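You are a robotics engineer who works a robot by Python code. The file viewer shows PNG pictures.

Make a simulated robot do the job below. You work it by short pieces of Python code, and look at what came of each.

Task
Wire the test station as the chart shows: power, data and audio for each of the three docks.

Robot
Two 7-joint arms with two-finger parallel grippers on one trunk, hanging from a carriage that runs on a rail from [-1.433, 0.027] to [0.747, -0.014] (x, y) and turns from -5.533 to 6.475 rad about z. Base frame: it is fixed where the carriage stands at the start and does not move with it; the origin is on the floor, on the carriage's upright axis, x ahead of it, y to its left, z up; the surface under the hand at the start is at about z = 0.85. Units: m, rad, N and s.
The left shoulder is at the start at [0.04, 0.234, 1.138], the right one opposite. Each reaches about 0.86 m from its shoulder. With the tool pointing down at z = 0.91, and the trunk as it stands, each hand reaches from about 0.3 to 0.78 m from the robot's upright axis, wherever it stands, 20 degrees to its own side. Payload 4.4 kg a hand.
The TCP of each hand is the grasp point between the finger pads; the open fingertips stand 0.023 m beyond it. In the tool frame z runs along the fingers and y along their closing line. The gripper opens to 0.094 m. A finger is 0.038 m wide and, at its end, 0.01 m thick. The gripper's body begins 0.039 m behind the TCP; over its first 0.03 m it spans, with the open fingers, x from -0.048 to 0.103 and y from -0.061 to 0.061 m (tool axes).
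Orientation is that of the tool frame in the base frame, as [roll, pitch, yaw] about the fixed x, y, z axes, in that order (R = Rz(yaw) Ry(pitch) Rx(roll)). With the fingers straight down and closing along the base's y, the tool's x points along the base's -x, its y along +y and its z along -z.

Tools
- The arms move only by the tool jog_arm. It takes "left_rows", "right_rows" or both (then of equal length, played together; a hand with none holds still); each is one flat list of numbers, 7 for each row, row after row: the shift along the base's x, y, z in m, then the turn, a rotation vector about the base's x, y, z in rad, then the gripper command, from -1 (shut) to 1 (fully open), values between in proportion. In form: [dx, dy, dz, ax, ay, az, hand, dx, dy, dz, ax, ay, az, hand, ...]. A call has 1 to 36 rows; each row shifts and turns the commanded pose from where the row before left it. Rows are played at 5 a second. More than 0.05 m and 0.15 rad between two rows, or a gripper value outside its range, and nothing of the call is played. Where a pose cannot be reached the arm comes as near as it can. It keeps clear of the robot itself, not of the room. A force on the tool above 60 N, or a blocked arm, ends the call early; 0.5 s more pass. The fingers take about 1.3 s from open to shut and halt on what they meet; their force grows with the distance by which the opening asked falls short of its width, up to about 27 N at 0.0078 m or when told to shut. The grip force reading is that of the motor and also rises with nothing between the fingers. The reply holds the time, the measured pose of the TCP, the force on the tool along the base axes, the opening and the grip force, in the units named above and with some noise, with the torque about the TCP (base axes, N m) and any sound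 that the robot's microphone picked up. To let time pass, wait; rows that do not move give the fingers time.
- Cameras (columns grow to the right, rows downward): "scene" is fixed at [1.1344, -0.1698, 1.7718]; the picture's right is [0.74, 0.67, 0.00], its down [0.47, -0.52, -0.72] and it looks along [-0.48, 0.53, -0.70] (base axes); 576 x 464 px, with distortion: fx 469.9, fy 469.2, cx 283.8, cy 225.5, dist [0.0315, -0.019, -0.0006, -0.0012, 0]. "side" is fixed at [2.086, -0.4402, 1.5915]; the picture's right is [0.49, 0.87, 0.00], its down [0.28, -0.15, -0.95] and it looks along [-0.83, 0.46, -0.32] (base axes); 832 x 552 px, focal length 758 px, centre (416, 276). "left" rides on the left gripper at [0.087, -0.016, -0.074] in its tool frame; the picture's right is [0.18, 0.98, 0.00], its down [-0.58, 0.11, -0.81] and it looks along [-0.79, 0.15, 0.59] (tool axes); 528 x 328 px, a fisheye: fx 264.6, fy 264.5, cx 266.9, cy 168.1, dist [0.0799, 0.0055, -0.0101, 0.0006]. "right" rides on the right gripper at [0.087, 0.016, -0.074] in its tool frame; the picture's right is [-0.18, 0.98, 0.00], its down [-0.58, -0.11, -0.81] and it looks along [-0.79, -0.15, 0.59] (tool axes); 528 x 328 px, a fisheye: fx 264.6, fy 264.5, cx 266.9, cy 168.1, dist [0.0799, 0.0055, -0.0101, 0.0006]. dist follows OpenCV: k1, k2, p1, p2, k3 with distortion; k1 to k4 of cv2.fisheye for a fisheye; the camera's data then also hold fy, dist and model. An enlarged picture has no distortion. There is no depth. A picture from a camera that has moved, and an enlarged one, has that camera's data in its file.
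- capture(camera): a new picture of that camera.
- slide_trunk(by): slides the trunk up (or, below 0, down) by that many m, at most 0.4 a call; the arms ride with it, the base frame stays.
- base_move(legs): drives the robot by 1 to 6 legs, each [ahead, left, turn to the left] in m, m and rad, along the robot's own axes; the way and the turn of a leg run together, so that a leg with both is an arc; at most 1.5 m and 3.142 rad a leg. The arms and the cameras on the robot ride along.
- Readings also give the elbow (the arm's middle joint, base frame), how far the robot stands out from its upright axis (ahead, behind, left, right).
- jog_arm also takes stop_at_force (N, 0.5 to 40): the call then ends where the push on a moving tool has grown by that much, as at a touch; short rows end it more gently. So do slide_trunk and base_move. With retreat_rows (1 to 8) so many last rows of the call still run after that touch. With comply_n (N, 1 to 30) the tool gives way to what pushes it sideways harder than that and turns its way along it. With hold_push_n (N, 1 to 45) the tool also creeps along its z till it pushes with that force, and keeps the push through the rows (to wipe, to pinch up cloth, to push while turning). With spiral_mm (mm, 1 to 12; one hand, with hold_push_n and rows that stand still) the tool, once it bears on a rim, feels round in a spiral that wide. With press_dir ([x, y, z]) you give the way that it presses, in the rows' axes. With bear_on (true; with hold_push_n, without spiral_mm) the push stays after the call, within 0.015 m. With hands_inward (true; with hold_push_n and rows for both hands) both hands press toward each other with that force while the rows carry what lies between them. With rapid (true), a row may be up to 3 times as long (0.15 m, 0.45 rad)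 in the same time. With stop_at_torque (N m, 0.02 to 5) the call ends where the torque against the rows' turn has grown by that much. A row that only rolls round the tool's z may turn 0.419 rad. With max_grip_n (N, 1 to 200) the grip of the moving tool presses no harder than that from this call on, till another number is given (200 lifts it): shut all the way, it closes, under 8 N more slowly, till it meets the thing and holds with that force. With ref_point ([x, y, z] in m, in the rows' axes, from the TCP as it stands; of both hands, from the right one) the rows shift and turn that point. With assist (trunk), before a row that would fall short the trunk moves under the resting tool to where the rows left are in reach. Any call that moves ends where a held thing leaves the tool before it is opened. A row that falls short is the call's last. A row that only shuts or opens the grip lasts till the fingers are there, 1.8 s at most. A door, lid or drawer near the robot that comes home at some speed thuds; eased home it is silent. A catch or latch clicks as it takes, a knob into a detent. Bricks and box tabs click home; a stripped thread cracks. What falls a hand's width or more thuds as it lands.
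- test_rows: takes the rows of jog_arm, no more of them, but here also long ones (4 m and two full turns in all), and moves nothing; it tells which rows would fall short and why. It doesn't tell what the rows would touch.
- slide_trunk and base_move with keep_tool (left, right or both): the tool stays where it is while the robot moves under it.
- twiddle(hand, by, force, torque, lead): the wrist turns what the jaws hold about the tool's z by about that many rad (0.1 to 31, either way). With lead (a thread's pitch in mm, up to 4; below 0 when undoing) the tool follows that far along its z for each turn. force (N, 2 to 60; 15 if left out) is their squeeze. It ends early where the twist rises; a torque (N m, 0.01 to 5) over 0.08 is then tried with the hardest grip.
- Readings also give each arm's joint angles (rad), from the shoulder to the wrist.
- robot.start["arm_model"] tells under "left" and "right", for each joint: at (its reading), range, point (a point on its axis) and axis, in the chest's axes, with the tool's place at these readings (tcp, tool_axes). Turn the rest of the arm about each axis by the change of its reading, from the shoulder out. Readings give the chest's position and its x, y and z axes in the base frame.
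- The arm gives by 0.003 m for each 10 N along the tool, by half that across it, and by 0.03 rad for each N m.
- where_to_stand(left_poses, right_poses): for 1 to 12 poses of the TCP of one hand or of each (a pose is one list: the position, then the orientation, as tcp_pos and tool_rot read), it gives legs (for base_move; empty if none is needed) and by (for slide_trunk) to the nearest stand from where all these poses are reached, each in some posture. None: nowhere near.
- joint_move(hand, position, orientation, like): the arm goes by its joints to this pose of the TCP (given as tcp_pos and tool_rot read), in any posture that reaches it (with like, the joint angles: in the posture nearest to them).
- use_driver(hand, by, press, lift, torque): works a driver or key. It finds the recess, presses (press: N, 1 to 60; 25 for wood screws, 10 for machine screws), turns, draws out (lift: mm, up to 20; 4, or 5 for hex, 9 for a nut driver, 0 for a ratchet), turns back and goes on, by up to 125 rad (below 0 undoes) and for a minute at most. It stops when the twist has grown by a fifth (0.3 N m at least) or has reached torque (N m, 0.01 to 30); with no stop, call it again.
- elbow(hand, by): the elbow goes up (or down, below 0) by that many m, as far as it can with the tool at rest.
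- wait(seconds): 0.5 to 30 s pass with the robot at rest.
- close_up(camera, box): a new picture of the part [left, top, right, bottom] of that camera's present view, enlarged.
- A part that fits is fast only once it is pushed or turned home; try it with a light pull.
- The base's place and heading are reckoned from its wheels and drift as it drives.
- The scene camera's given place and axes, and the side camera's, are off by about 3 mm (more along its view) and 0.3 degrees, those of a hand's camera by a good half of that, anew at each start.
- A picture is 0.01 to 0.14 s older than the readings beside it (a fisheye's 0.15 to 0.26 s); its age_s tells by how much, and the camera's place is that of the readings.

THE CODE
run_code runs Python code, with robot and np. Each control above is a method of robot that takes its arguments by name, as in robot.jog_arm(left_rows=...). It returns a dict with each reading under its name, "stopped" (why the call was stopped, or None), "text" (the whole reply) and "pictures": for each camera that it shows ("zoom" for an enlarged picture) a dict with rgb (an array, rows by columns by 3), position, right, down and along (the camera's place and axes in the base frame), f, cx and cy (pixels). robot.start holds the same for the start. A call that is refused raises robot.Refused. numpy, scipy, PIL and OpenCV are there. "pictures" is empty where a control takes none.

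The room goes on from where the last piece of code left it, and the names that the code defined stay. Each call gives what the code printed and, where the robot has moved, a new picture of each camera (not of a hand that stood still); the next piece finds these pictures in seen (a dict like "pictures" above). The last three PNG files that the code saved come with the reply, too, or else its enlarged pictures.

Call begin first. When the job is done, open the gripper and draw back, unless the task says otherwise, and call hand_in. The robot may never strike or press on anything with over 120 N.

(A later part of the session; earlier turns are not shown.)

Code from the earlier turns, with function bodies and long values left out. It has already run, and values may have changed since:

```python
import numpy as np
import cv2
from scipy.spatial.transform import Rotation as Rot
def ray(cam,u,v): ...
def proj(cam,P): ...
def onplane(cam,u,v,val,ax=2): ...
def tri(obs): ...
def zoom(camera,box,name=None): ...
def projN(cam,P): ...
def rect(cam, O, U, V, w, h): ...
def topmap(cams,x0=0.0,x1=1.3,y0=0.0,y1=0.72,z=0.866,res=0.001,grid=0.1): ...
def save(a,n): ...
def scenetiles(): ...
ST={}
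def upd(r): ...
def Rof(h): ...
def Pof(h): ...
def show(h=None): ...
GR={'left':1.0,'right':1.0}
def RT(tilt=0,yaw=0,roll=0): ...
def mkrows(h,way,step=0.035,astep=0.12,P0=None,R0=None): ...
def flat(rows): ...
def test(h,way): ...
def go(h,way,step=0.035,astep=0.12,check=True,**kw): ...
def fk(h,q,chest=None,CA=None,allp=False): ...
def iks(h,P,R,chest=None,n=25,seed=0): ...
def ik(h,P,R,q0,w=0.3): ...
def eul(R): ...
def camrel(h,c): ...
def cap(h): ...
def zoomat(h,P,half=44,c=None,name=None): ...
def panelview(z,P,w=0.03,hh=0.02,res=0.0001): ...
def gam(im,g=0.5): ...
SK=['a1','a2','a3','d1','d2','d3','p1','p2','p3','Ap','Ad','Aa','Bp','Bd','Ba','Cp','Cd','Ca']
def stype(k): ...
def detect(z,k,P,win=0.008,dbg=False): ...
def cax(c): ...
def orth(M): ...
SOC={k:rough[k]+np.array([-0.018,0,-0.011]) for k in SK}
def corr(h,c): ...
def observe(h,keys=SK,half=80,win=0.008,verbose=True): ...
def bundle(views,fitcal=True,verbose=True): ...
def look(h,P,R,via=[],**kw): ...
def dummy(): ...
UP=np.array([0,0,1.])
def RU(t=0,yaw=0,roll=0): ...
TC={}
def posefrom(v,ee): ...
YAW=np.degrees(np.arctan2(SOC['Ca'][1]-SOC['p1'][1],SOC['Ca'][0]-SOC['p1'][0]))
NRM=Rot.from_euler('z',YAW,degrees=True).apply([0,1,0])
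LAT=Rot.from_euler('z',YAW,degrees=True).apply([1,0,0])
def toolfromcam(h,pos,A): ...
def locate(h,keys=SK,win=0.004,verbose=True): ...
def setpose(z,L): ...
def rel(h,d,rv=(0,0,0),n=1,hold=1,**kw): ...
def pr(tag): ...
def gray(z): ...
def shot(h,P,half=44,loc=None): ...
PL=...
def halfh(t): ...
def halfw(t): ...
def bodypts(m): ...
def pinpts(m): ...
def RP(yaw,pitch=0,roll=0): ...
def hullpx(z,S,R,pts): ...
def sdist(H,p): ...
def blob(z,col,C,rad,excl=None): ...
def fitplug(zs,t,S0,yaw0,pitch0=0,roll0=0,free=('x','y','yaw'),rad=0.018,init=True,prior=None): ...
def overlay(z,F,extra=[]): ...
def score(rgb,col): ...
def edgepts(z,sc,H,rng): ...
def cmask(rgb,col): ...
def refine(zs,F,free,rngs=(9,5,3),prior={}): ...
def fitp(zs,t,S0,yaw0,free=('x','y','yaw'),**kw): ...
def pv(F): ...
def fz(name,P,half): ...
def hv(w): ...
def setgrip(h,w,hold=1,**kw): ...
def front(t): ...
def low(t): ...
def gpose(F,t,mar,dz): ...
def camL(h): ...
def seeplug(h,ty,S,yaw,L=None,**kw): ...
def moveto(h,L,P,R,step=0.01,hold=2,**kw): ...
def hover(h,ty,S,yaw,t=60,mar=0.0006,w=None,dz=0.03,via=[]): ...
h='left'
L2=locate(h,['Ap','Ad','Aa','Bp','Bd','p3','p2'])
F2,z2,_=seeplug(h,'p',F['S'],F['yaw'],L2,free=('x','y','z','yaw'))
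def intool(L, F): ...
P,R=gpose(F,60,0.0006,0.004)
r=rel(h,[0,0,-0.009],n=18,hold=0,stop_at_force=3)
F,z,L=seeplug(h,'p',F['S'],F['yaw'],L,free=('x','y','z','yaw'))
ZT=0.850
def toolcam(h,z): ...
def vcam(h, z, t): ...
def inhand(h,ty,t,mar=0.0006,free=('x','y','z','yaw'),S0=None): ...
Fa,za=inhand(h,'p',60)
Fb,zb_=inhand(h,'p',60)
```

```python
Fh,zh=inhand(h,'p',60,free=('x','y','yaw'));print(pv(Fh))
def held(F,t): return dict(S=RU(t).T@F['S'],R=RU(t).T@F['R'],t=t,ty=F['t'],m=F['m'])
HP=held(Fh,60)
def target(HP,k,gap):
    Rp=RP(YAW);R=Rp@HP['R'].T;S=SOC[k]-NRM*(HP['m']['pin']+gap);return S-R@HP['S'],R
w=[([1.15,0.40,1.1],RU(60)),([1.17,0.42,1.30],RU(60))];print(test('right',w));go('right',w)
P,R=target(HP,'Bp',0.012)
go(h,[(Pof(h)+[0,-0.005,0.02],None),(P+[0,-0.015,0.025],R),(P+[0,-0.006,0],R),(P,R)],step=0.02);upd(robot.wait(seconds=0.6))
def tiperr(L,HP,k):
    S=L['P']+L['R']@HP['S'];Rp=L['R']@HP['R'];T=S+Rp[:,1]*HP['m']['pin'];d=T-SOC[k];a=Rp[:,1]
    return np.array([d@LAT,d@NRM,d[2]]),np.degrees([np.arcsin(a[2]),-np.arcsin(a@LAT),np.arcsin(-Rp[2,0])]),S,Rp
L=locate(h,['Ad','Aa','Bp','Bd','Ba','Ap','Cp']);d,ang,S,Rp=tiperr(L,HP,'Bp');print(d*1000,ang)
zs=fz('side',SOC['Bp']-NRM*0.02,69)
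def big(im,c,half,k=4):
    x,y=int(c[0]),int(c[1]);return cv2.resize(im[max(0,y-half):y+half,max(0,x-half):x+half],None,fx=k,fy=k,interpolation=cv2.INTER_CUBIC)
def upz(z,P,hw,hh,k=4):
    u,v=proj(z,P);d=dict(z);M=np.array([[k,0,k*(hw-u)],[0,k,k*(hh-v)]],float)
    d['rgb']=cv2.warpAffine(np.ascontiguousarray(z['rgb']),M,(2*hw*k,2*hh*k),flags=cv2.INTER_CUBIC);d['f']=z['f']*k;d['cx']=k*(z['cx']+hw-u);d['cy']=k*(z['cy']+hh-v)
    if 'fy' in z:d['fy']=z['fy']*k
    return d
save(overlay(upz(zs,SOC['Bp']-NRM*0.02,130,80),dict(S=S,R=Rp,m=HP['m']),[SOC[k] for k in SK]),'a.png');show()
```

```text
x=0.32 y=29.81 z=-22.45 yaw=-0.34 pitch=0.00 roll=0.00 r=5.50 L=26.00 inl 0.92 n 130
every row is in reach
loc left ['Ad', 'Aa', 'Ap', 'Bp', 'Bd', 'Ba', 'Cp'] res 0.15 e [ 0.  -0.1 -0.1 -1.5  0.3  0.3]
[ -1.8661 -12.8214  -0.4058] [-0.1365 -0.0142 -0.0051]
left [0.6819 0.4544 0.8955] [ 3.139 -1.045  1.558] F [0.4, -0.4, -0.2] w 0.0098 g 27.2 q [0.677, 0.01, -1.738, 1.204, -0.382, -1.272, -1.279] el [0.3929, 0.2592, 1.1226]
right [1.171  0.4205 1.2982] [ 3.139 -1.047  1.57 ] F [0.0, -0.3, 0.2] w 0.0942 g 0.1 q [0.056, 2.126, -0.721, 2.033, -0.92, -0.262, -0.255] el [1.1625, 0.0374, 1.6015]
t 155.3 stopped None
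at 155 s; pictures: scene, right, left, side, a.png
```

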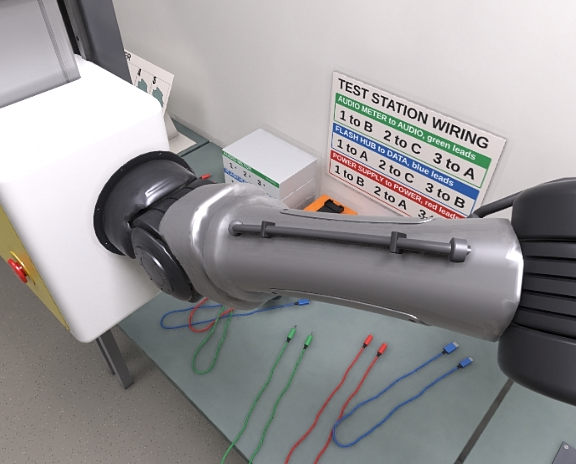

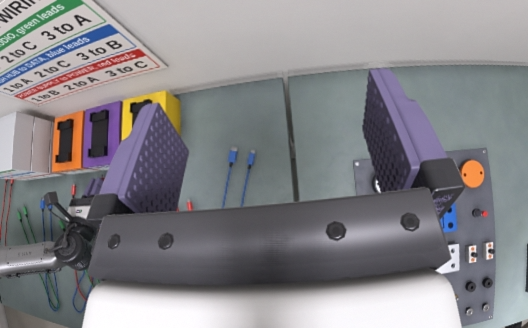

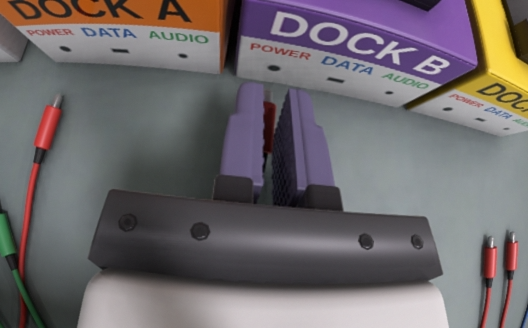

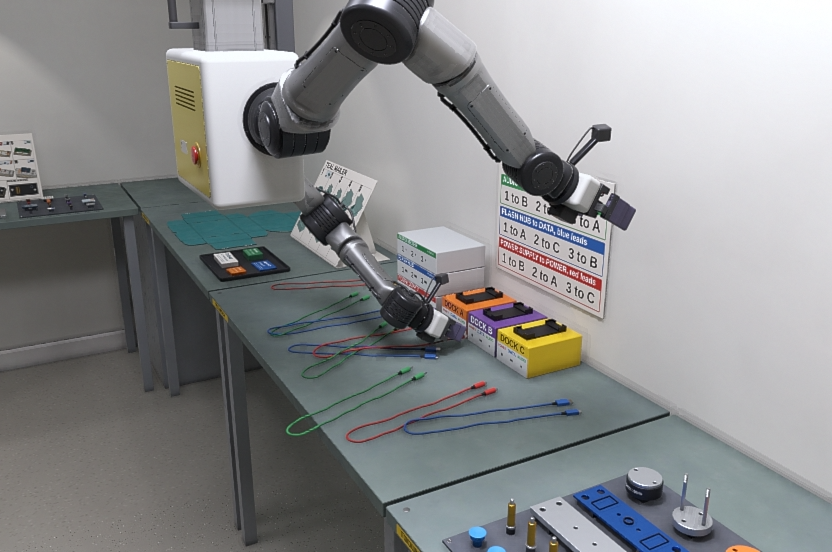

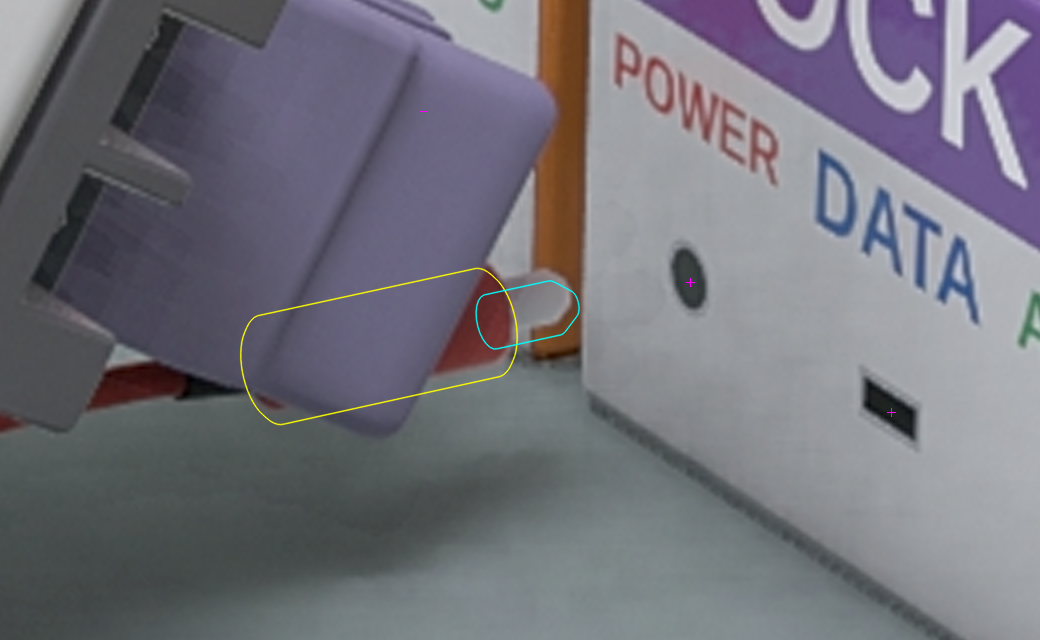

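```python
def near(k,rad=0.135): return [j for j in SK if np.linalg.norm(SOC[j]-SOC[k])<rad and j not in USED]
USED=set()
def align(h,HP,k,gap,tol=0.0005,n=4,off=np.zeros(3)):
    for i in range(n+1):
        L=locate(h,near(k),verbose=False);d,ang,S,Rp=tiperr(L,HP,k);print('  align',L['n'],np.round(d*1000,2),np.round(ang,2))
        if i==n or (np.hypot(d[0]-off[0],d[2]-off[2])<tol and abs(d[1]+gap)<0.0015 and np.abs(ang).max()<0.6): break
        P,R=target(HP,k,gap);P=P+off[0]*LAT+off[2]*UP
        if abs(d[1]+gap)<0.0012: P=P+NRM*(d[1]+gap)
        moveto(h,L,P,R,step=0.004)
    return L,d
HP['S']=HP['S']+RU(60).T@np.array([0,0,0.0003])
L,d=align(h,HP,'Bp',0.003)
def force(h): f=np.array(ST[h+'_contact_force']);return np.array([f@LAT,f@NRM,f[2]])
def snd(r):
    import re
    return [l for l in r['text'].split('\n') if any(w in l.lower() for w in('sound','click','heard','thud','micro'))]
for i in range(9):
    r=rel(h,NRM*0.0015,n=3,hold=2,stop_at_force=10);print(i,force(h),ST[h+'_wrist_torque'],snd(r))
    if r['stopped'] or force(h)[1]<-8: break
L=locate(h,near('Bp'));d,ang,S,Rp=tiperr(L,HP,'Bp');print(d*1000,ang)
Fb,zb_=inhand(h,'p',60,free=('x','y','yaw'));print(pv(Fb));save(overlay(zb_,Fb),'b.png')
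zs=fz('side',SOC['Bp']-NRM*0.02,69)
save(overlay(upz(zs,SOC['Bp']-NRM*0.02,130,80),dict(S=S,R=Rp,m=HP['m']),[SOC[k] for k in SK]),'a.png')
```

```text
align 7 [ -1.87 -12.82  -0.1 ] [-0.14 -0.01 -0.  ]
  align 5 [-0.14 -2.55  0.4 ] [-0.2   0.01 -0.02]
0 [ 0.4187 -0.9923  0.1   ] [0.01, 0.02, 0.02] []
1 [-0.0906 -0.5018  0.7   ] [0.01, 0.0, 0.02] []
2 [-0.9867 -0.7186 -0.3   ] [-0.01, 0.03, 0.06] []
3 [-0.6567 -2.3127  0.4   ] [-0.01, 0.02, 0.03] []
4 [-0.1512 -2.6033 -1.6   ] [-0.14, 0.01, -0.01] []
5 [-1.6096 -4.8311  1.2   ] [-0.05, 0.03, 0.03] []
6 [-1.2134 -4.6236 -1.6   ] [-0.18, 0.01, 0.01] []
7 [-2.1401 -8.5417  2.8   ] [-0.08, 0.07, 0.09] []
loc left ['Ap', 'Ad', 'Aa', 'Bd', 'Ba', 'Cp'] res 0.33 e [ 0.1  0.5  0.6 -0.9  0.9  0.3]
[0.4958 5.2191 0.1761] [-0.2175  0.3304 -0.1151]
x=0.03 y=29.73 z=-22.45 yaw=0.37 pitch=0.00 roll=0.00 r=5.50 L=26.00 inl 0.97 n 129
at 166 s; pictures: scene, left, side, b.png, a.png
```

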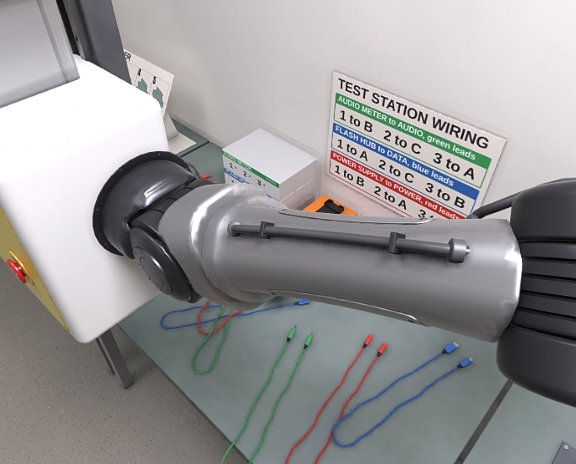

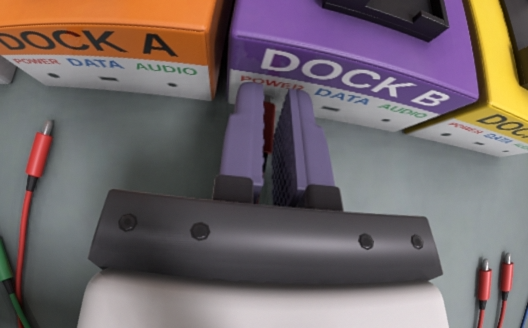

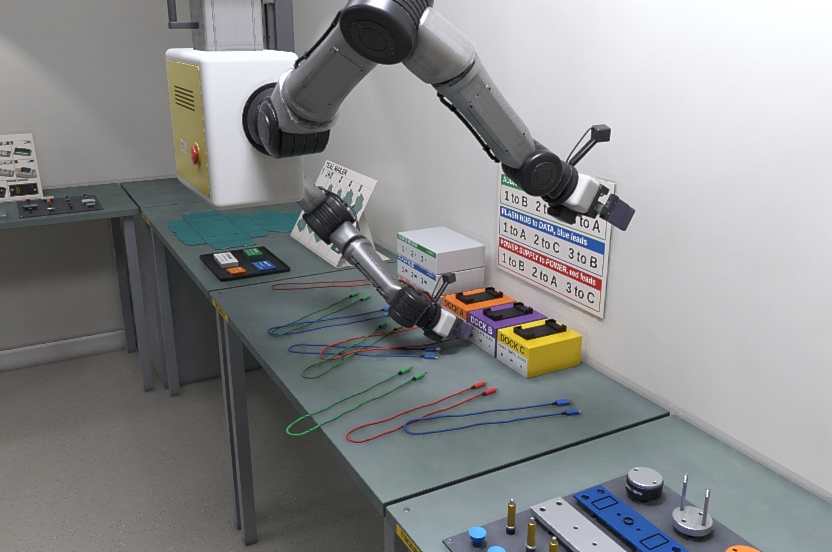

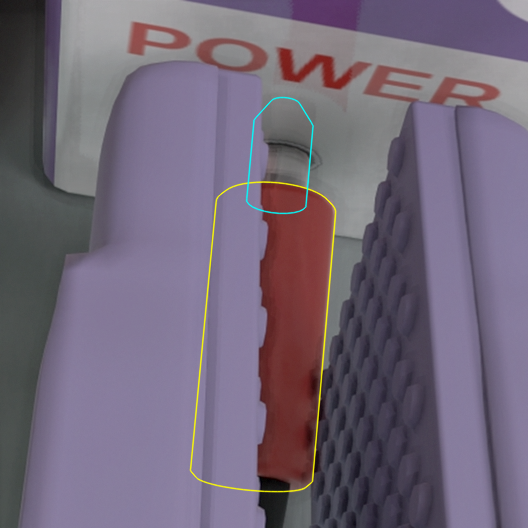

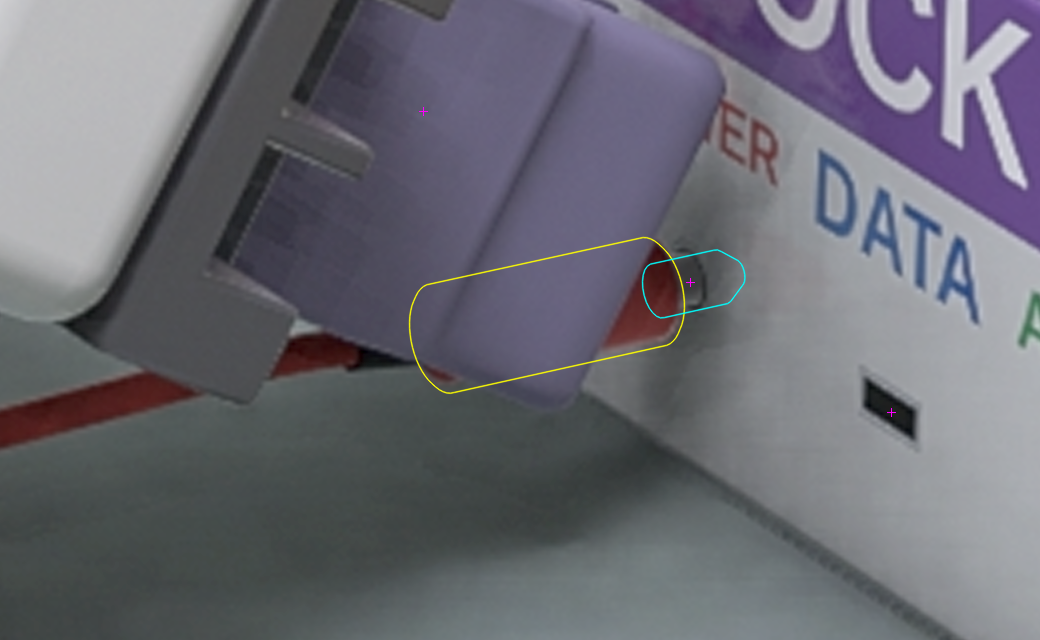

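```python
for i in range(8):
    r=rel(h,NRM*0.0012,n=3,hold=2,stop_at_force=10);L=locate(h,['Ad','Aa','Ap','Cp'],verbose=False);d,ang,S,Rp=tiperr(L,HP,'Bp')
    print(i,force(h),ST[h+'_wrist_torque'],snd(r),np.round(d*1000,2))
    if r['stopped'] or force(h)[1]<-18: break
print(r['text'][-700:])
L=locate(h,near('Bp'));d,ang,S,Rp=tiperr(L,HP,'Bp');print(d*1000,ang)
Fb,zb_=inhand(h,'p',60,free=('x','y','yaw'));print(pv(Fb));save(overlay(zb_,Fb),'b.png')
zs=fz('side',SOC['Bp']-NRM*0.02,69)
save(overlay(upz(zs,SOC['Bp']-NRM*0.02,130,80),dict(S=S,R=Rp,m=HP['m']),[SOC[k] for k in SK]),'a.png')
```

```text
0 [-3.0474 -8.1586  2.7   ] [-0.15, 0.07, 0.09] [] [0.57 5.32 0.  ]
1 [ -2.1082 -10.2414   2.2   ] [-0.13, 0.02, 0.07] [] [ 0.57  5.68 -0.33]
2 [ -2.4987 -10.7488   1.5   ] [-0.24, 0.07, 0.1] [] [ 0.6   6.14 -0.31]
3 [-1.1328 -8.9228  0.2   ] [-0.18, 0.02, 0.05] ['heard: snap'] [ 0.6   8.8  -0.76]
4 [-2.0288 -9.1397  1.    ] [-0.2, 0.09, 0.06] [] [ 0.54  9.34 -0.8 ]
5 [-2.4269 -9.2472  0.5   ] [-0.18, 0.09, 0.09] [] [ 0.51 10.1  -0.78]
6 [ -3.8703 -12.2748   1.7   ] [-0.11, 0.05, 0.07] [] [ 0.51 10.21 -0.77]
7 [ -4.3177 -15.0837   3.    ] [-0.08, 0.02, 0.07] [] [ 0.52 10.23 -0.76]
w: [0.4051, 0.2677, 1.1311]
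right_tcp_pos: [1.1693, 0.419, 1.2975]
right_tool_rot: [-3.14, -1.046, 1.568]
right_contact_force: [-0.5, -0.1, 0.4]
right_mean force: [0.02, -0.13, -0.03]
right_wrist_torque: [0.02, 0.01, 0.0]
right_width: 0.0942
right_gripper_force: 0.2
right_joint angles: [0.056, 2.126, -0.721, 2.033, -0.92, -0.262, -0.255]
right_elbow: [1.1612, 0.0409, 1.5988]
left joints allow a turn about the tool's z of: [2.269, -3.316]
trunk travel left (down, up): [-0.556, 0.214]
robot x, y, heading: [0.5988, -0.0091, 1.564]
stands out: [0.519, 0.094, 0.293, 0.647]
chest position: [0.5989, -0.0126, 1.4193]
chest axes: [[0.0067, 1.0, -0.0021], [-1.0, 0.0067, 0.0005], [0.0005, 0.0021, 1.0]]
loc left ['Ap', 'Ad', 'Aa', 'Bd', 'Ba', 'Cp'] res 0.41 e [-0.1  0.7 -0.2 -1.  -0.8 -0.5]
[ 0.4967 10.2191 -0.7455] [-0.2904  0.1582 -0.2053]
x=0.07 y=29.67 z=-22.45 yaw=0.28 pitch=0.00 roll=0.00 r=5.50 L=26.00 inl 0.95 n 129
at 176 s; pictures: scene, left, side, b.png, a.png
```

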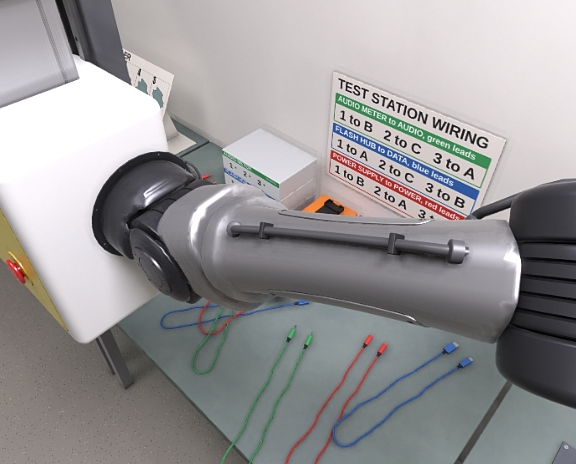

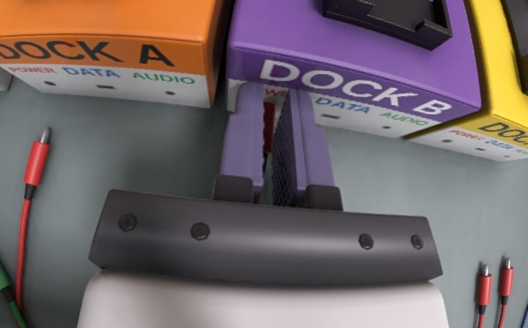

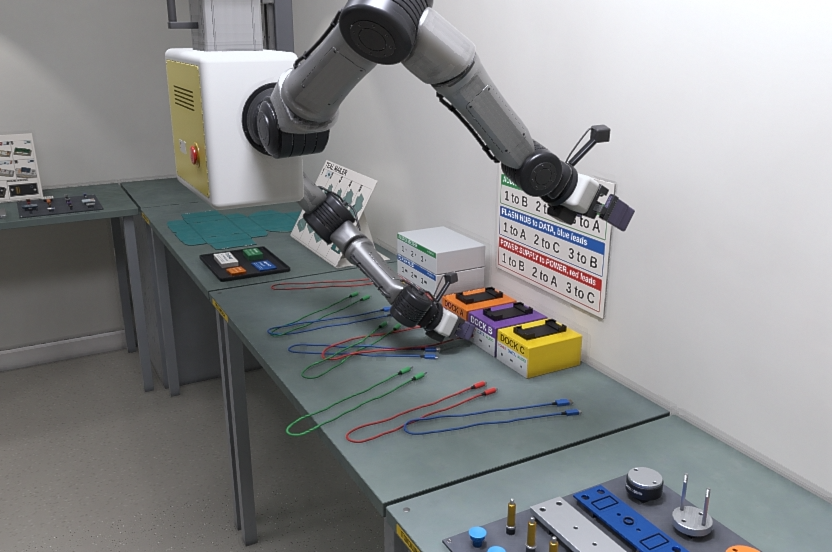

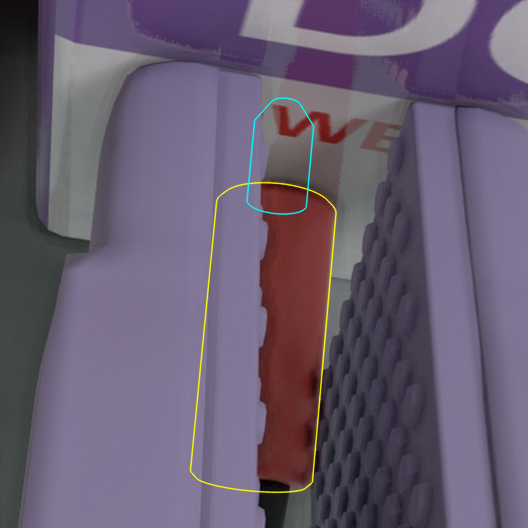

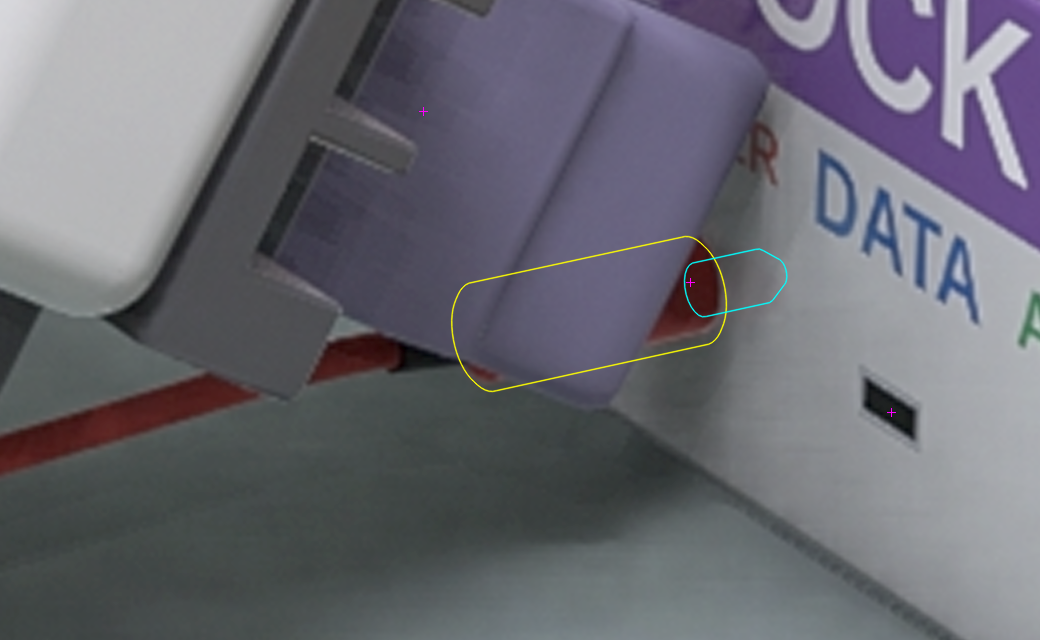

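```python
def mforce(h):
    f=np.array(ST.get(h+'_mean force',ST[h+'_contact_force']));return np.array([f@LAT,f@NRM,f[2]])
for i in range(8):
    f=mforce(h)
    d=-NRM*np.clip((2.5-f[1])/3000,0.0004,0.002)+LAT*np.clip(f[0]/8000,-.0005,.0005)+UP*np.clip(f[2]/8000,-.0005,.0005)
    r=rel(h,d,n=2,hold=3);L=locate(h,['Ad','Aa','Ap','Cp'],verbose=False);dd,ang,S,Rp=tiperr(L,HP,'Bp');print(mforce(h),snd(r),np.round(dd*1000,2))
    if mforce(h)[1]>1.8: break
setgrip(h,0.022,hold=1);upd(robot.wait(seconds=0.5));show(h)
rel(h,UP*0.025-NRM*0.012,n=4,hold=2);USED.add('Bp')
L=locate(h,near('Bp'));z=shot(h,SOC['Bp']-NRM*0.01,44,L)
F=fitp([z],'p',SOC['Bp'],YAW,free=('x','y','yaw'),init=False);print(pv(F),(F['S']-SOC['Bp'])*1000)
save(overlay(z,F),'a.png')
zs=fz('side',SOC['Bp']-NRM*0.02,69);save(upz(zs,SOC['Bp']-NRM*0.02,130,80)['rgb'],'b.png')
```

```text
[-0.7516 -9.5158 -2.71  ] [] [ 0.51 10.24 -0.78]
[-1.2117 -7.9141 -0.45  ] [] [ 0.53 10.23 -0.77]
[ 0.2904 -3.2151 -2.84  ] [] [ 0.57 10.16 -0.57]
[ 1.0434 -1.7707 -0.89  ] [] [ 0.44 10.26 -0.69]
[ 0.8491  2.1863 -0.82  ] [] [ 0.41 10.23 -0.56]
left [0.6846 0.4762 0.8943] [ 3.132 -1.05   1.571] F [0.8, -0.5, 0.1] w 0.0217 g 0.0 q [0.691, -0.014, -1.719, 1.127, -0.379, -1.216, -1.274] el [0.4045, 0.2662, 1.1272]
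t 182.8 stopped None
loc left ['Ap', 'Ad', 'Aa', 'Ba', 'Cp'] res 0.12 e [-0.   0.3 -1.1 -0.9 -0.4  0.8]
x=684.63 y=506.33 z=872.60 yaw=-0.18 pitch=0.00 roll=0.00 r=5.50 L=26.00 inl 0.96 n 205 [0.1268 0.2655 0.    ]
at 184 s; pictures: scene, left, side, a.png, b.png
```

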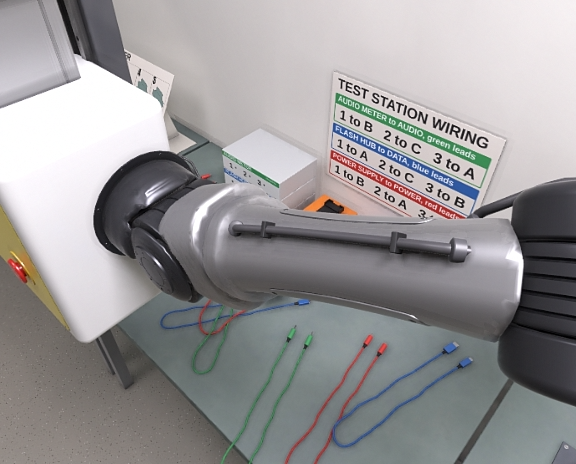

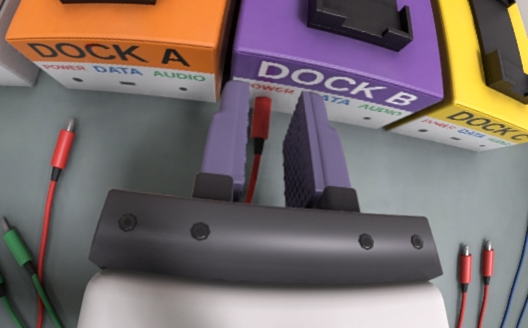

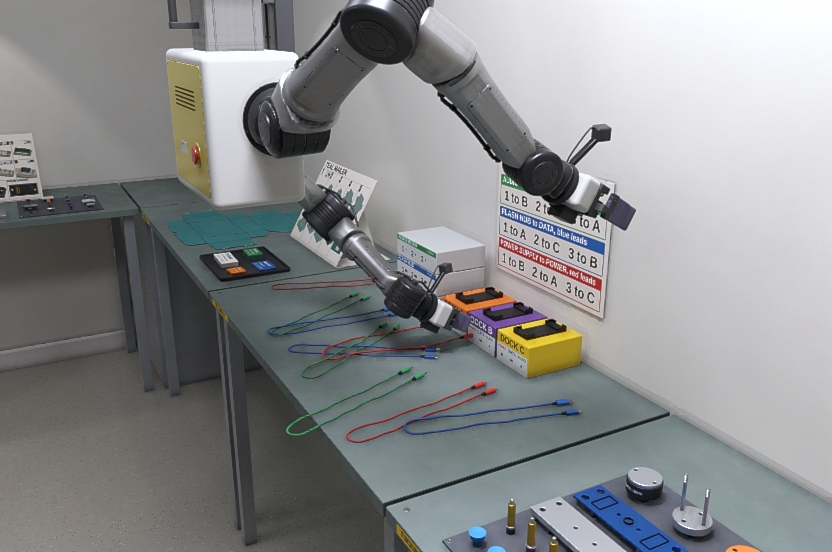

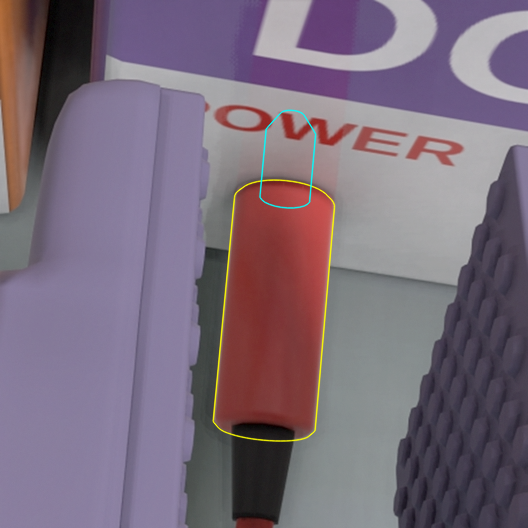

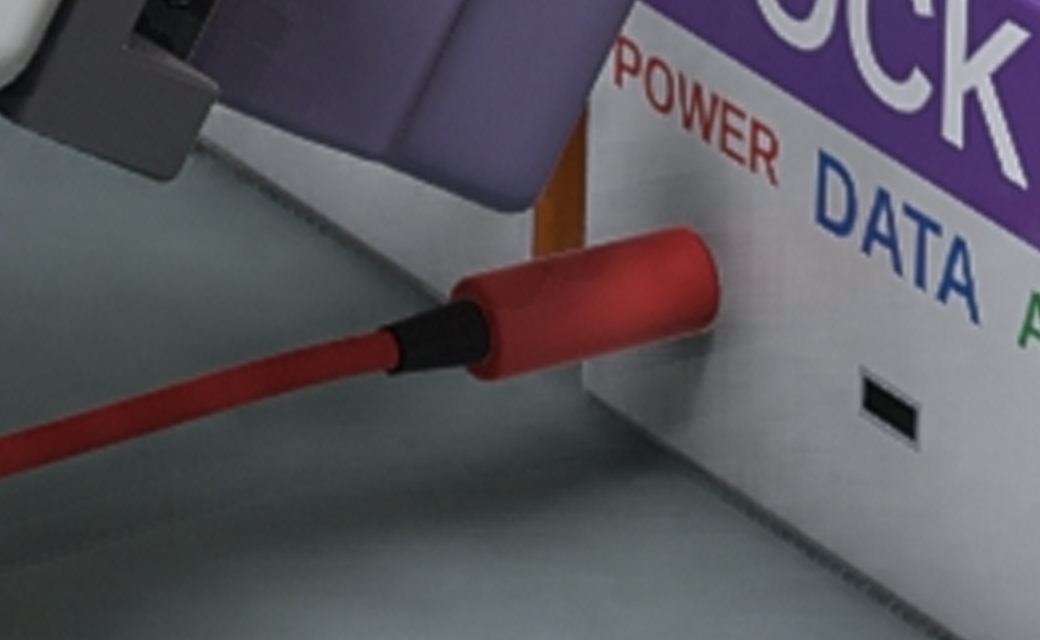

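```python
def upd(r):
    for k in('left_mean force','right_mean force'): ST.pop(k,None)
    for k,v in r.items():
        if k!='pictures': ST[k]=v
    s=[l for l in r.get('text','').split('\n') if l.startswith('heard')]
    if s: print('   >>',s,'t',r.get('time_s'));HEARD.extend(s)
    return r
HEARD=[]
def rel(h,d,rv=(0,0,0),n=1,hold=1,quiet=False,**kw):
    rows=[list(np.array(d,float)/n)+list(np.array(rv,float)/n)+[GR[h]]]*n+[[0]*6+[GR[h]]]*hold
    r=upd(robot.jog_arm(**{h+'_rows':flat(rows)},**kw))
    if r['stopped'] and not quiet: print('STOP',r['stopped'][:90])
    return r
HPS={}
def descend(h,F,L,t=60,mar=0.0006):
    ty=F['t']
    P,R=gpose(F,t,mar,0.004);r=moveto(h,L,P,R,step=0.004,stop_at_force=4)
    if r['stopped']: raise RuntimeError('early touch')
    for i in range(3):
        F,z,L=seeplug(h,ty,F['S'],F['yaw']);e,ey=intool(L,F);print('  low',pv(F),np.round(e*1000,2),round(ey,2))
        if abs(e[0])<0.001 and abs(e[1]-front(t)-mar)<0.0007 and abs(ey)<1.5: break
        P,R=gpose(F,t,mar,0.004);P[2]=L['P'][2];moveto(h,L,P,R)
    r=rel(h,[0,0,-0.008],n=16,hold=0,stop_at_force=3,quiet=True);upd(robot.wait(seconds=0.5))
    L=camL(h);zc=(L['P'][2]+Pof(h)[2])/2-low(t)-ZT
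    F,z=inhand(h,ty,t,mar,free=('x','y','yaw'))
    print('  touch',bool(r['stopped']),'corner over table %.1f mm'%(zc*1000),'F',force(h),pv(F))
    return F,z,zc
def grab(h,ty,t=60,mar=0.0006,lift=0.025):
    setgrip(h,0,hold=1);upd(robot.wait(seconds=0.5));print('  grip',ST[h+'_width'],ST[h+'_gripper_force'],force(h))
    Fa,za=inhand(h,ty,t,mar,free=('x','y','yaw'))
    rel(h,[0,0,lift],n=5,hold=2)
    Fb,zb=inhand(h,ty,t,mar,free=('x','y','yaw'));print('  closed',pv(Fa));print('  lifted',pv(Fb),force(h))
    Fb['R']=RP(Fb['yaw']*0.5);HPS[h]=held(Fb,t);return np.hstack([overlay(za,Fa),overlay(zb,Fb)])
def recheck(h,mar=0.0006):
    HP=HPS[h];F,z=inhand(h,HP['ty'],HP['t'],mar,free=('x','y','yaw'),S0=RU(HP['t'])@HP['S']);d=F['S']-RU(HP['t'])@HP['S'];print('  recheck',np.round(d*1000,2),round(F['yaw'],2),F['inl']);return F,z,d
def push(h,k,fmax=17,verbose=True):
    HP=HPS[h];n0=len(HEARD);pin=HP['m']['pin'];keys=[j for j in near(k) if j!=k]
    # to the mouth and 2 mm in
    for i in range(24):
        f=mforce(h);c=LAT*np.clip(f[0]/9000,-.0004,.0004)*(abs(f[0])>1.5)+UP*np.clip(f[2]/9000,-.0004,.0004)*(abs(f[2])>1.5)
        r=rel(h,NRM*0.0017+c,n=3,hold=3,stop_at_force=12);f=mforce(h)
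        if f[1]<-6 or len(HEARD)>n0:
            L=locate(h,keys,verbose=False);d,ang,S,Rp=tiperr(L,HP,k);print('  push',i,np.round(f,1),np.round(d*1000,2))
            if d[1]<0.0022 and f[1]<-9: print('  BLOCKED at the mouth');return False
            if f[1]<-12.5 and d[1]>pin-0.0005: return True
            if f[1]<-fmax: print('  force limit');return False
        elif verbose: print('  push',i,np.round(f,1))
    return False
def letgo(h,k,pull=1.5,up=0.025):
    HP=HPS[h]
    for i in range(9):
        f=mforce(h)
        if f[1]>pull: break
        d=-NRM*np.clip((pull+0.8-f[1])/3000,0.0005,0.0025)+LAT*np.clip(f[0]/9000,-.0005,.0005)+UP*np.clip(f[2]/9000,-.0005,.0005)
        rel(h,d,n=2,hold=3)
    print('  pull',mforce(h))
    setgrip(h,2*halfw(HP['ty'])+0.012,hold=1);upd(robot.wait(seconds=0.5))
    rel(h,UP*up-NRM*0.012,n=4,hold=2);USED.add(k)
    L=locate(h,near(k,0.16),verbose=False);z=shot(h,SOC[k]-NRM*0.01,44,L)
    F=fitp([z],HP['ty'],SOC[k],YAW,free=('x','y','yaw'),init=False);print('  seated',k,L['n'],pv(F),np.round((F['S']-SOC[k])*1000,2))
    return overlay(z,F)
def viewmap(h,P,R,box,via=[],name='a.png',res=0.0005):
    GR[h]=1.0;go(h,via+[(P,R)]);upd(robot.wait(seconds=0.8));c=corr(h,cap(h))
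    z=shot(h,[(box[0]+box[1])/2,(box[2]+box[3])/2,0.855],100)
    im=topmap([c]+([z] if z else []),*box,0.855,res,0.05)
    if name: save(im,name)
    return im
go(h,[(Pof(h)+[0,-0.02,0.03],None)])
viewmap(h,[0.56,0.42,1.02],RU(40),(0.3,0.8,0.25,0.56));
```

```text
at 187 s; pictures: scene, left, side, a.png
```

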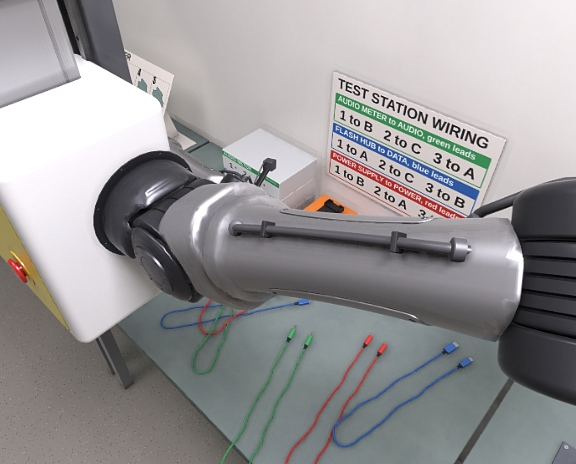

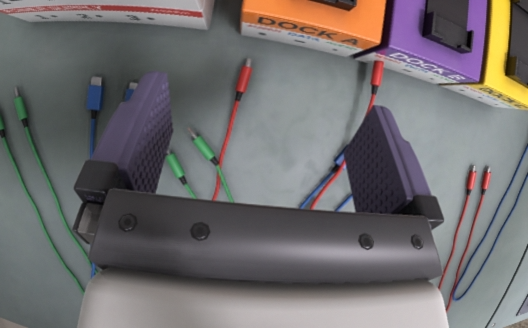

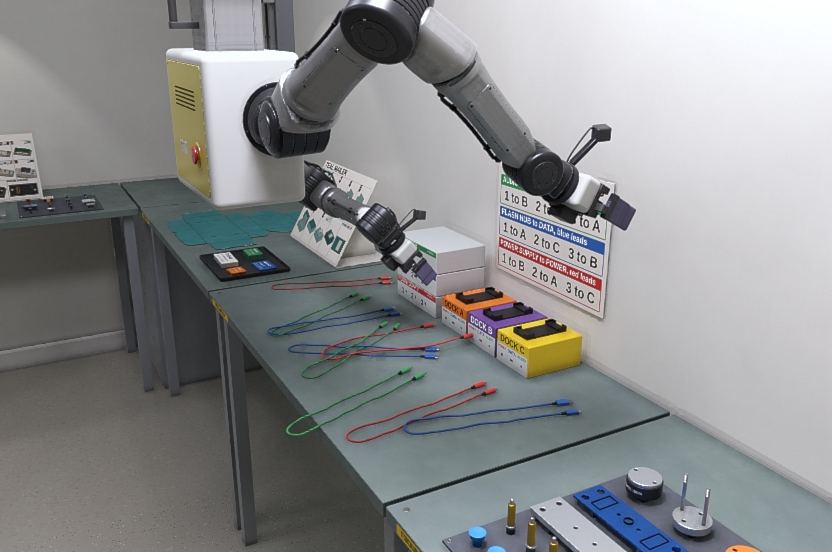

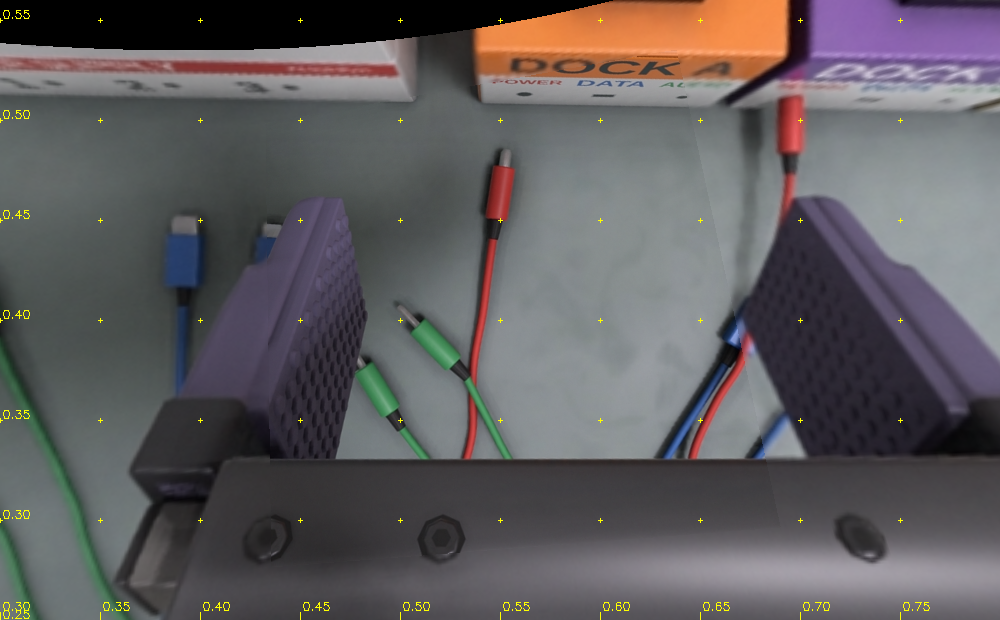

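```python
T=57
F,z,L=hover(h,'p',[0.552,0.476],-6,t=T)
F,z,zc=descend(h,F,L,t=T)
save(overlay(z,F),'b.png')
if abs(zc)<0.002:
    save(grab(h,'p',T),'a.png')
```

```text
x=553.39 y=476.18 z=855.50 yaw=-8.77 pitch=0.00 roll=0.00 r=5.50 L=26.00 inl 0.97 n 204
  low x=551.84 y=476.22 z=855.50 yaw=-8.82 pitch=0.00 roll=0.00 r=5.50 L=26.00 inl 0.95 n 239 [  2.06  29.36 -26.85] -0.07
  low x=552.41 y=476.36 z=855.50 yaw=-8.85 pitch=0.00 roll=0.00 r=5.50 L=26.00 inl 0.93 n 239 [ -0.71  30.26 -26.8 ] -0.07
  touch True corner over table -0.4 mm F [ 0.7149 -0.7867  0.5   ] x=-0.26 y=30.00 z=-22.96 yaw=-0.09 pitch=0.00 roll=0.00 r=5.50 L=26.00 inl 0.95 n 245
  grip 0.0096 27.3 [0.2887 0.6055 0.5   ]
  closed x=0.47 y=30.17 z=-22.96 yaw=-0.78 pitch=0.00 roll=0.00 r=5.50 L=26.00 inl 0.84 n 129
  lifted x=0.45 y=30.16 z=-22.96 yaw=-0.72 pitch=0.00 roll=0.00 r=5.50 L=26.00 inl 0.85 n 126 [0.898  0.1169 0.    ]
at 198 s; pictures: scene, left, side, b.png, a.png
```

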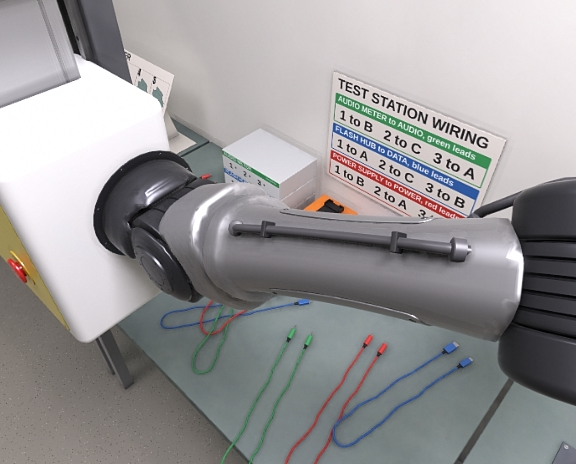

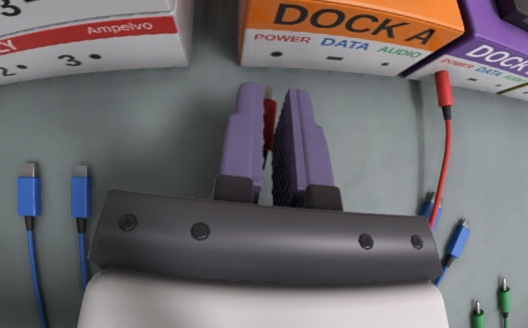

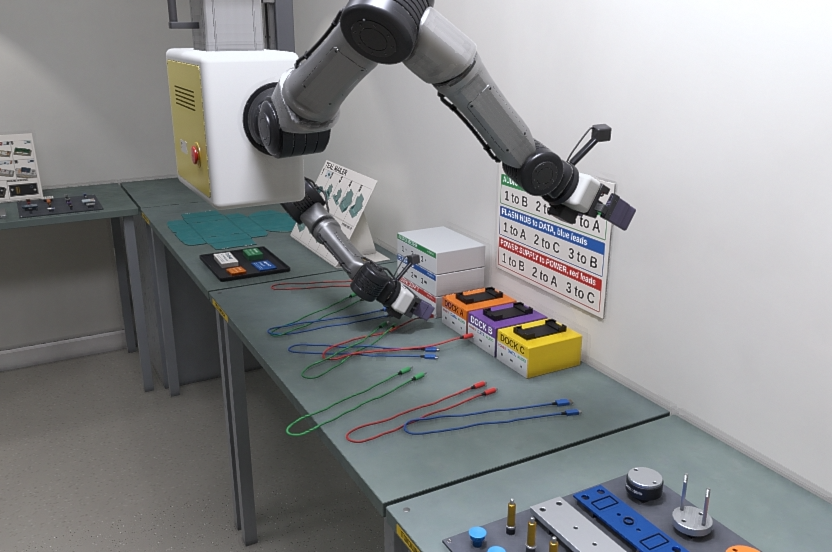

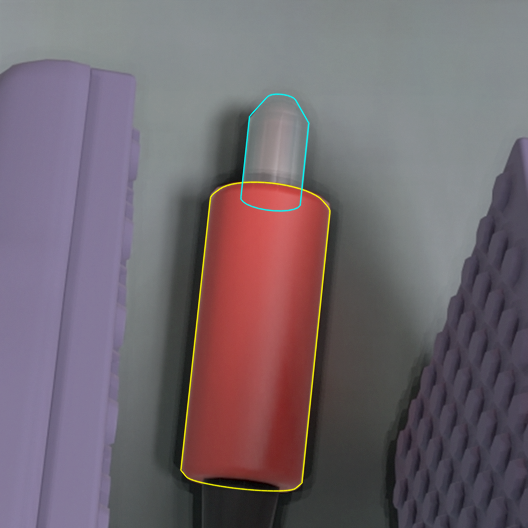

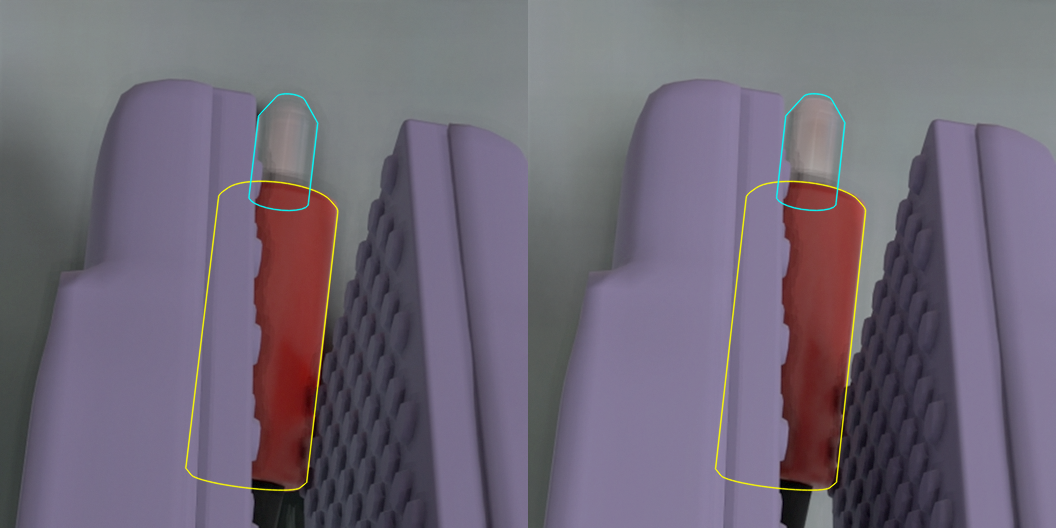

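```python
def carry(h,k,via=None,rise=0.02,gap=0.012,step=0.015):
    HP=HPS[h];P,R=target(HP,k,gap)
    via=via if via is not None else [(Pof(h)+[0,-0.005,0.015],None)]
    r=go(h,via+[(P+[0,-0.018,rise],R),(P+[0,-0.006,0],R),(P,R)],step=step,stop_at_force=6)
    upd(robot.wait(seconds=0.6));print('  carried',force(h),ST[h+'_width']);return not r['stopped']
def sideview(h,k,L,name='side'):
    d,ang,S,Rp=tiperr(L,HPS[h],k);zs=fz(name,SOC[k]-NRM*0.02,69 if name=='side' else 48)
    return overlay(upz(zs,SOC[k]-NRM*0.015,80,55),dict(S=S,R=Rp,m=HPS[h]['m']),[SOC[j] for j in SK])
ok=carry(h,'p1',rise=0.012)
F,z,d=recheck(h)
if ok:
    L,d=align(h,HPS[h],'p1',0.003);save(sideview(h,'p1',L),'a.png')
save(overlay(z,F),'b.png')
```

```text
carried [-0.0925 -0.4018 -0.9   ] 0.0096
  recheck [-0.02 -0.    0.  ] -0.73 0.875968992248062
  align 5 [  1.79 -13.29  -0.51] [-0.18 -0.13 -0.26]
  align 6 [-0.21 -2.84  0.39] [ 0.2  -0.13  0.07]
at 210 s; pictures: scene, left, side, a.png, b.png
```

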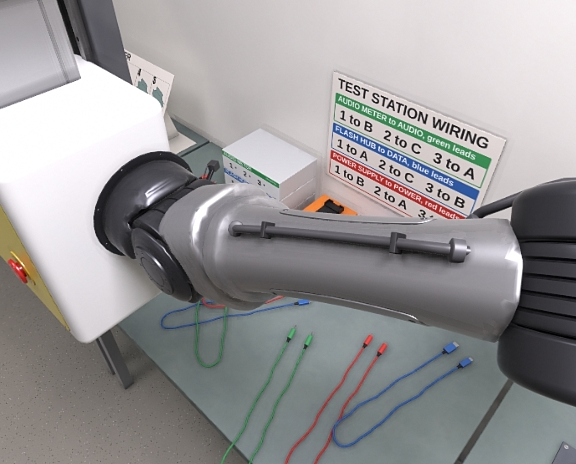

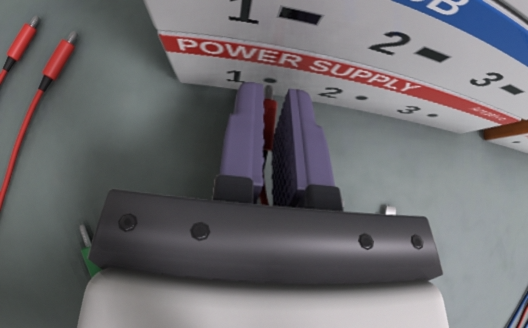

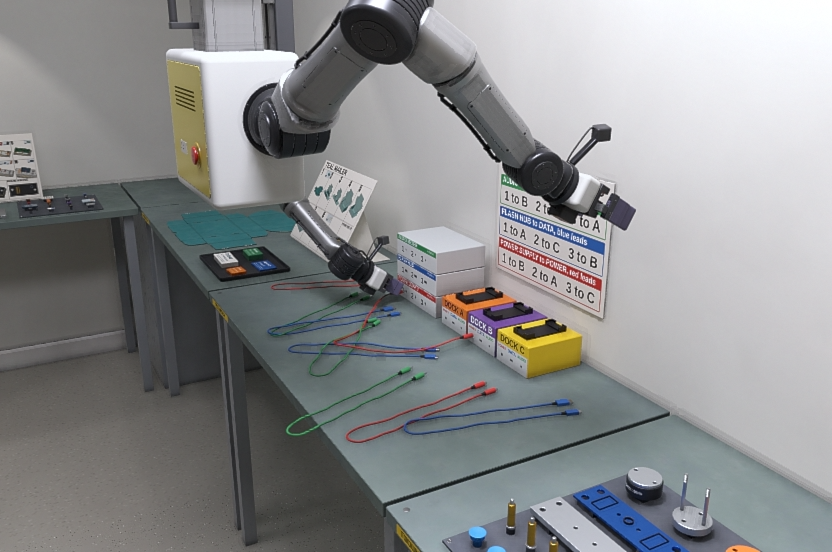

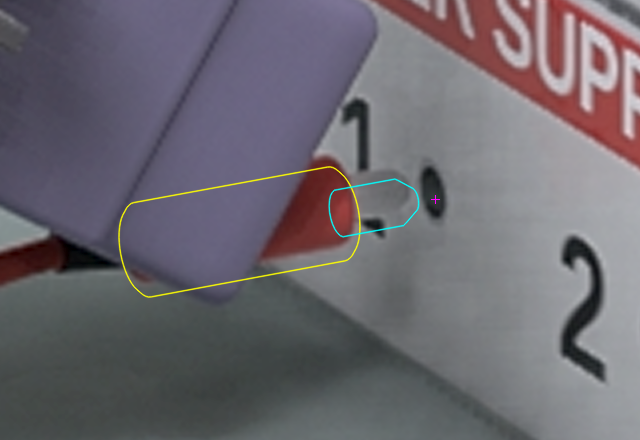

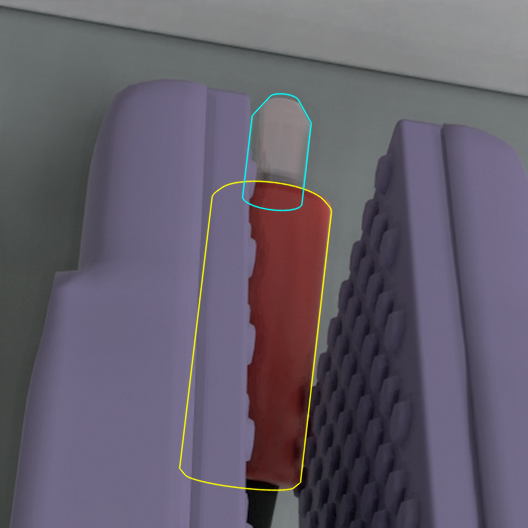

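```python
ok=push(h,'p1')
if ok: save(letgo(h,'p1'),'a.png')
else: dummy()
```

```text
push 0 [-0.1 -0.2 -0.3]
  push 1 [ 0.1 -0.1  0.4]
  push 2 [-0.1 -1.6  0.3]
  push 3 [ 0.3 -2.6  0.7]
  push 4 [-0.3 -4.2  1.5]
  push 5 [ 0.3 -5.9  2.7]
  push 6 [ 0.1 -7.2  1. ] [ 0.28  4.61 -0.52]
  push 7 [-0.4 -9.1  2. ] [ 0.32  5.19 -0.64]
  push 8 [ -0.2 -11.1   2.1] [ 0.42  5.92 -1.32]
  push 9 [ -0.4 -11.9   1.3] [ 0.39  6.14 -1.32]
   >> ['heard: snap'] t 225.2
  push 10 [ 0.4 -9.9  0.9] [ 0.48 10.12 -1.45]
  push 11 [ -0.  -13.1   2.2] [ 0.49 10.12 -1.45]
  pull [ 1.1595  2.7022 -0.9   ]
  seated p1 6 x=342.81 y=512.89 z=875.40 yaw=-0.85 pitch=0.00 roll=0.00 r=5.50 L=26.00 inl 1.00 n 206 [0.15 0.38 0.  ]
at 237 s; pictures: scene, left, side, a.png
```

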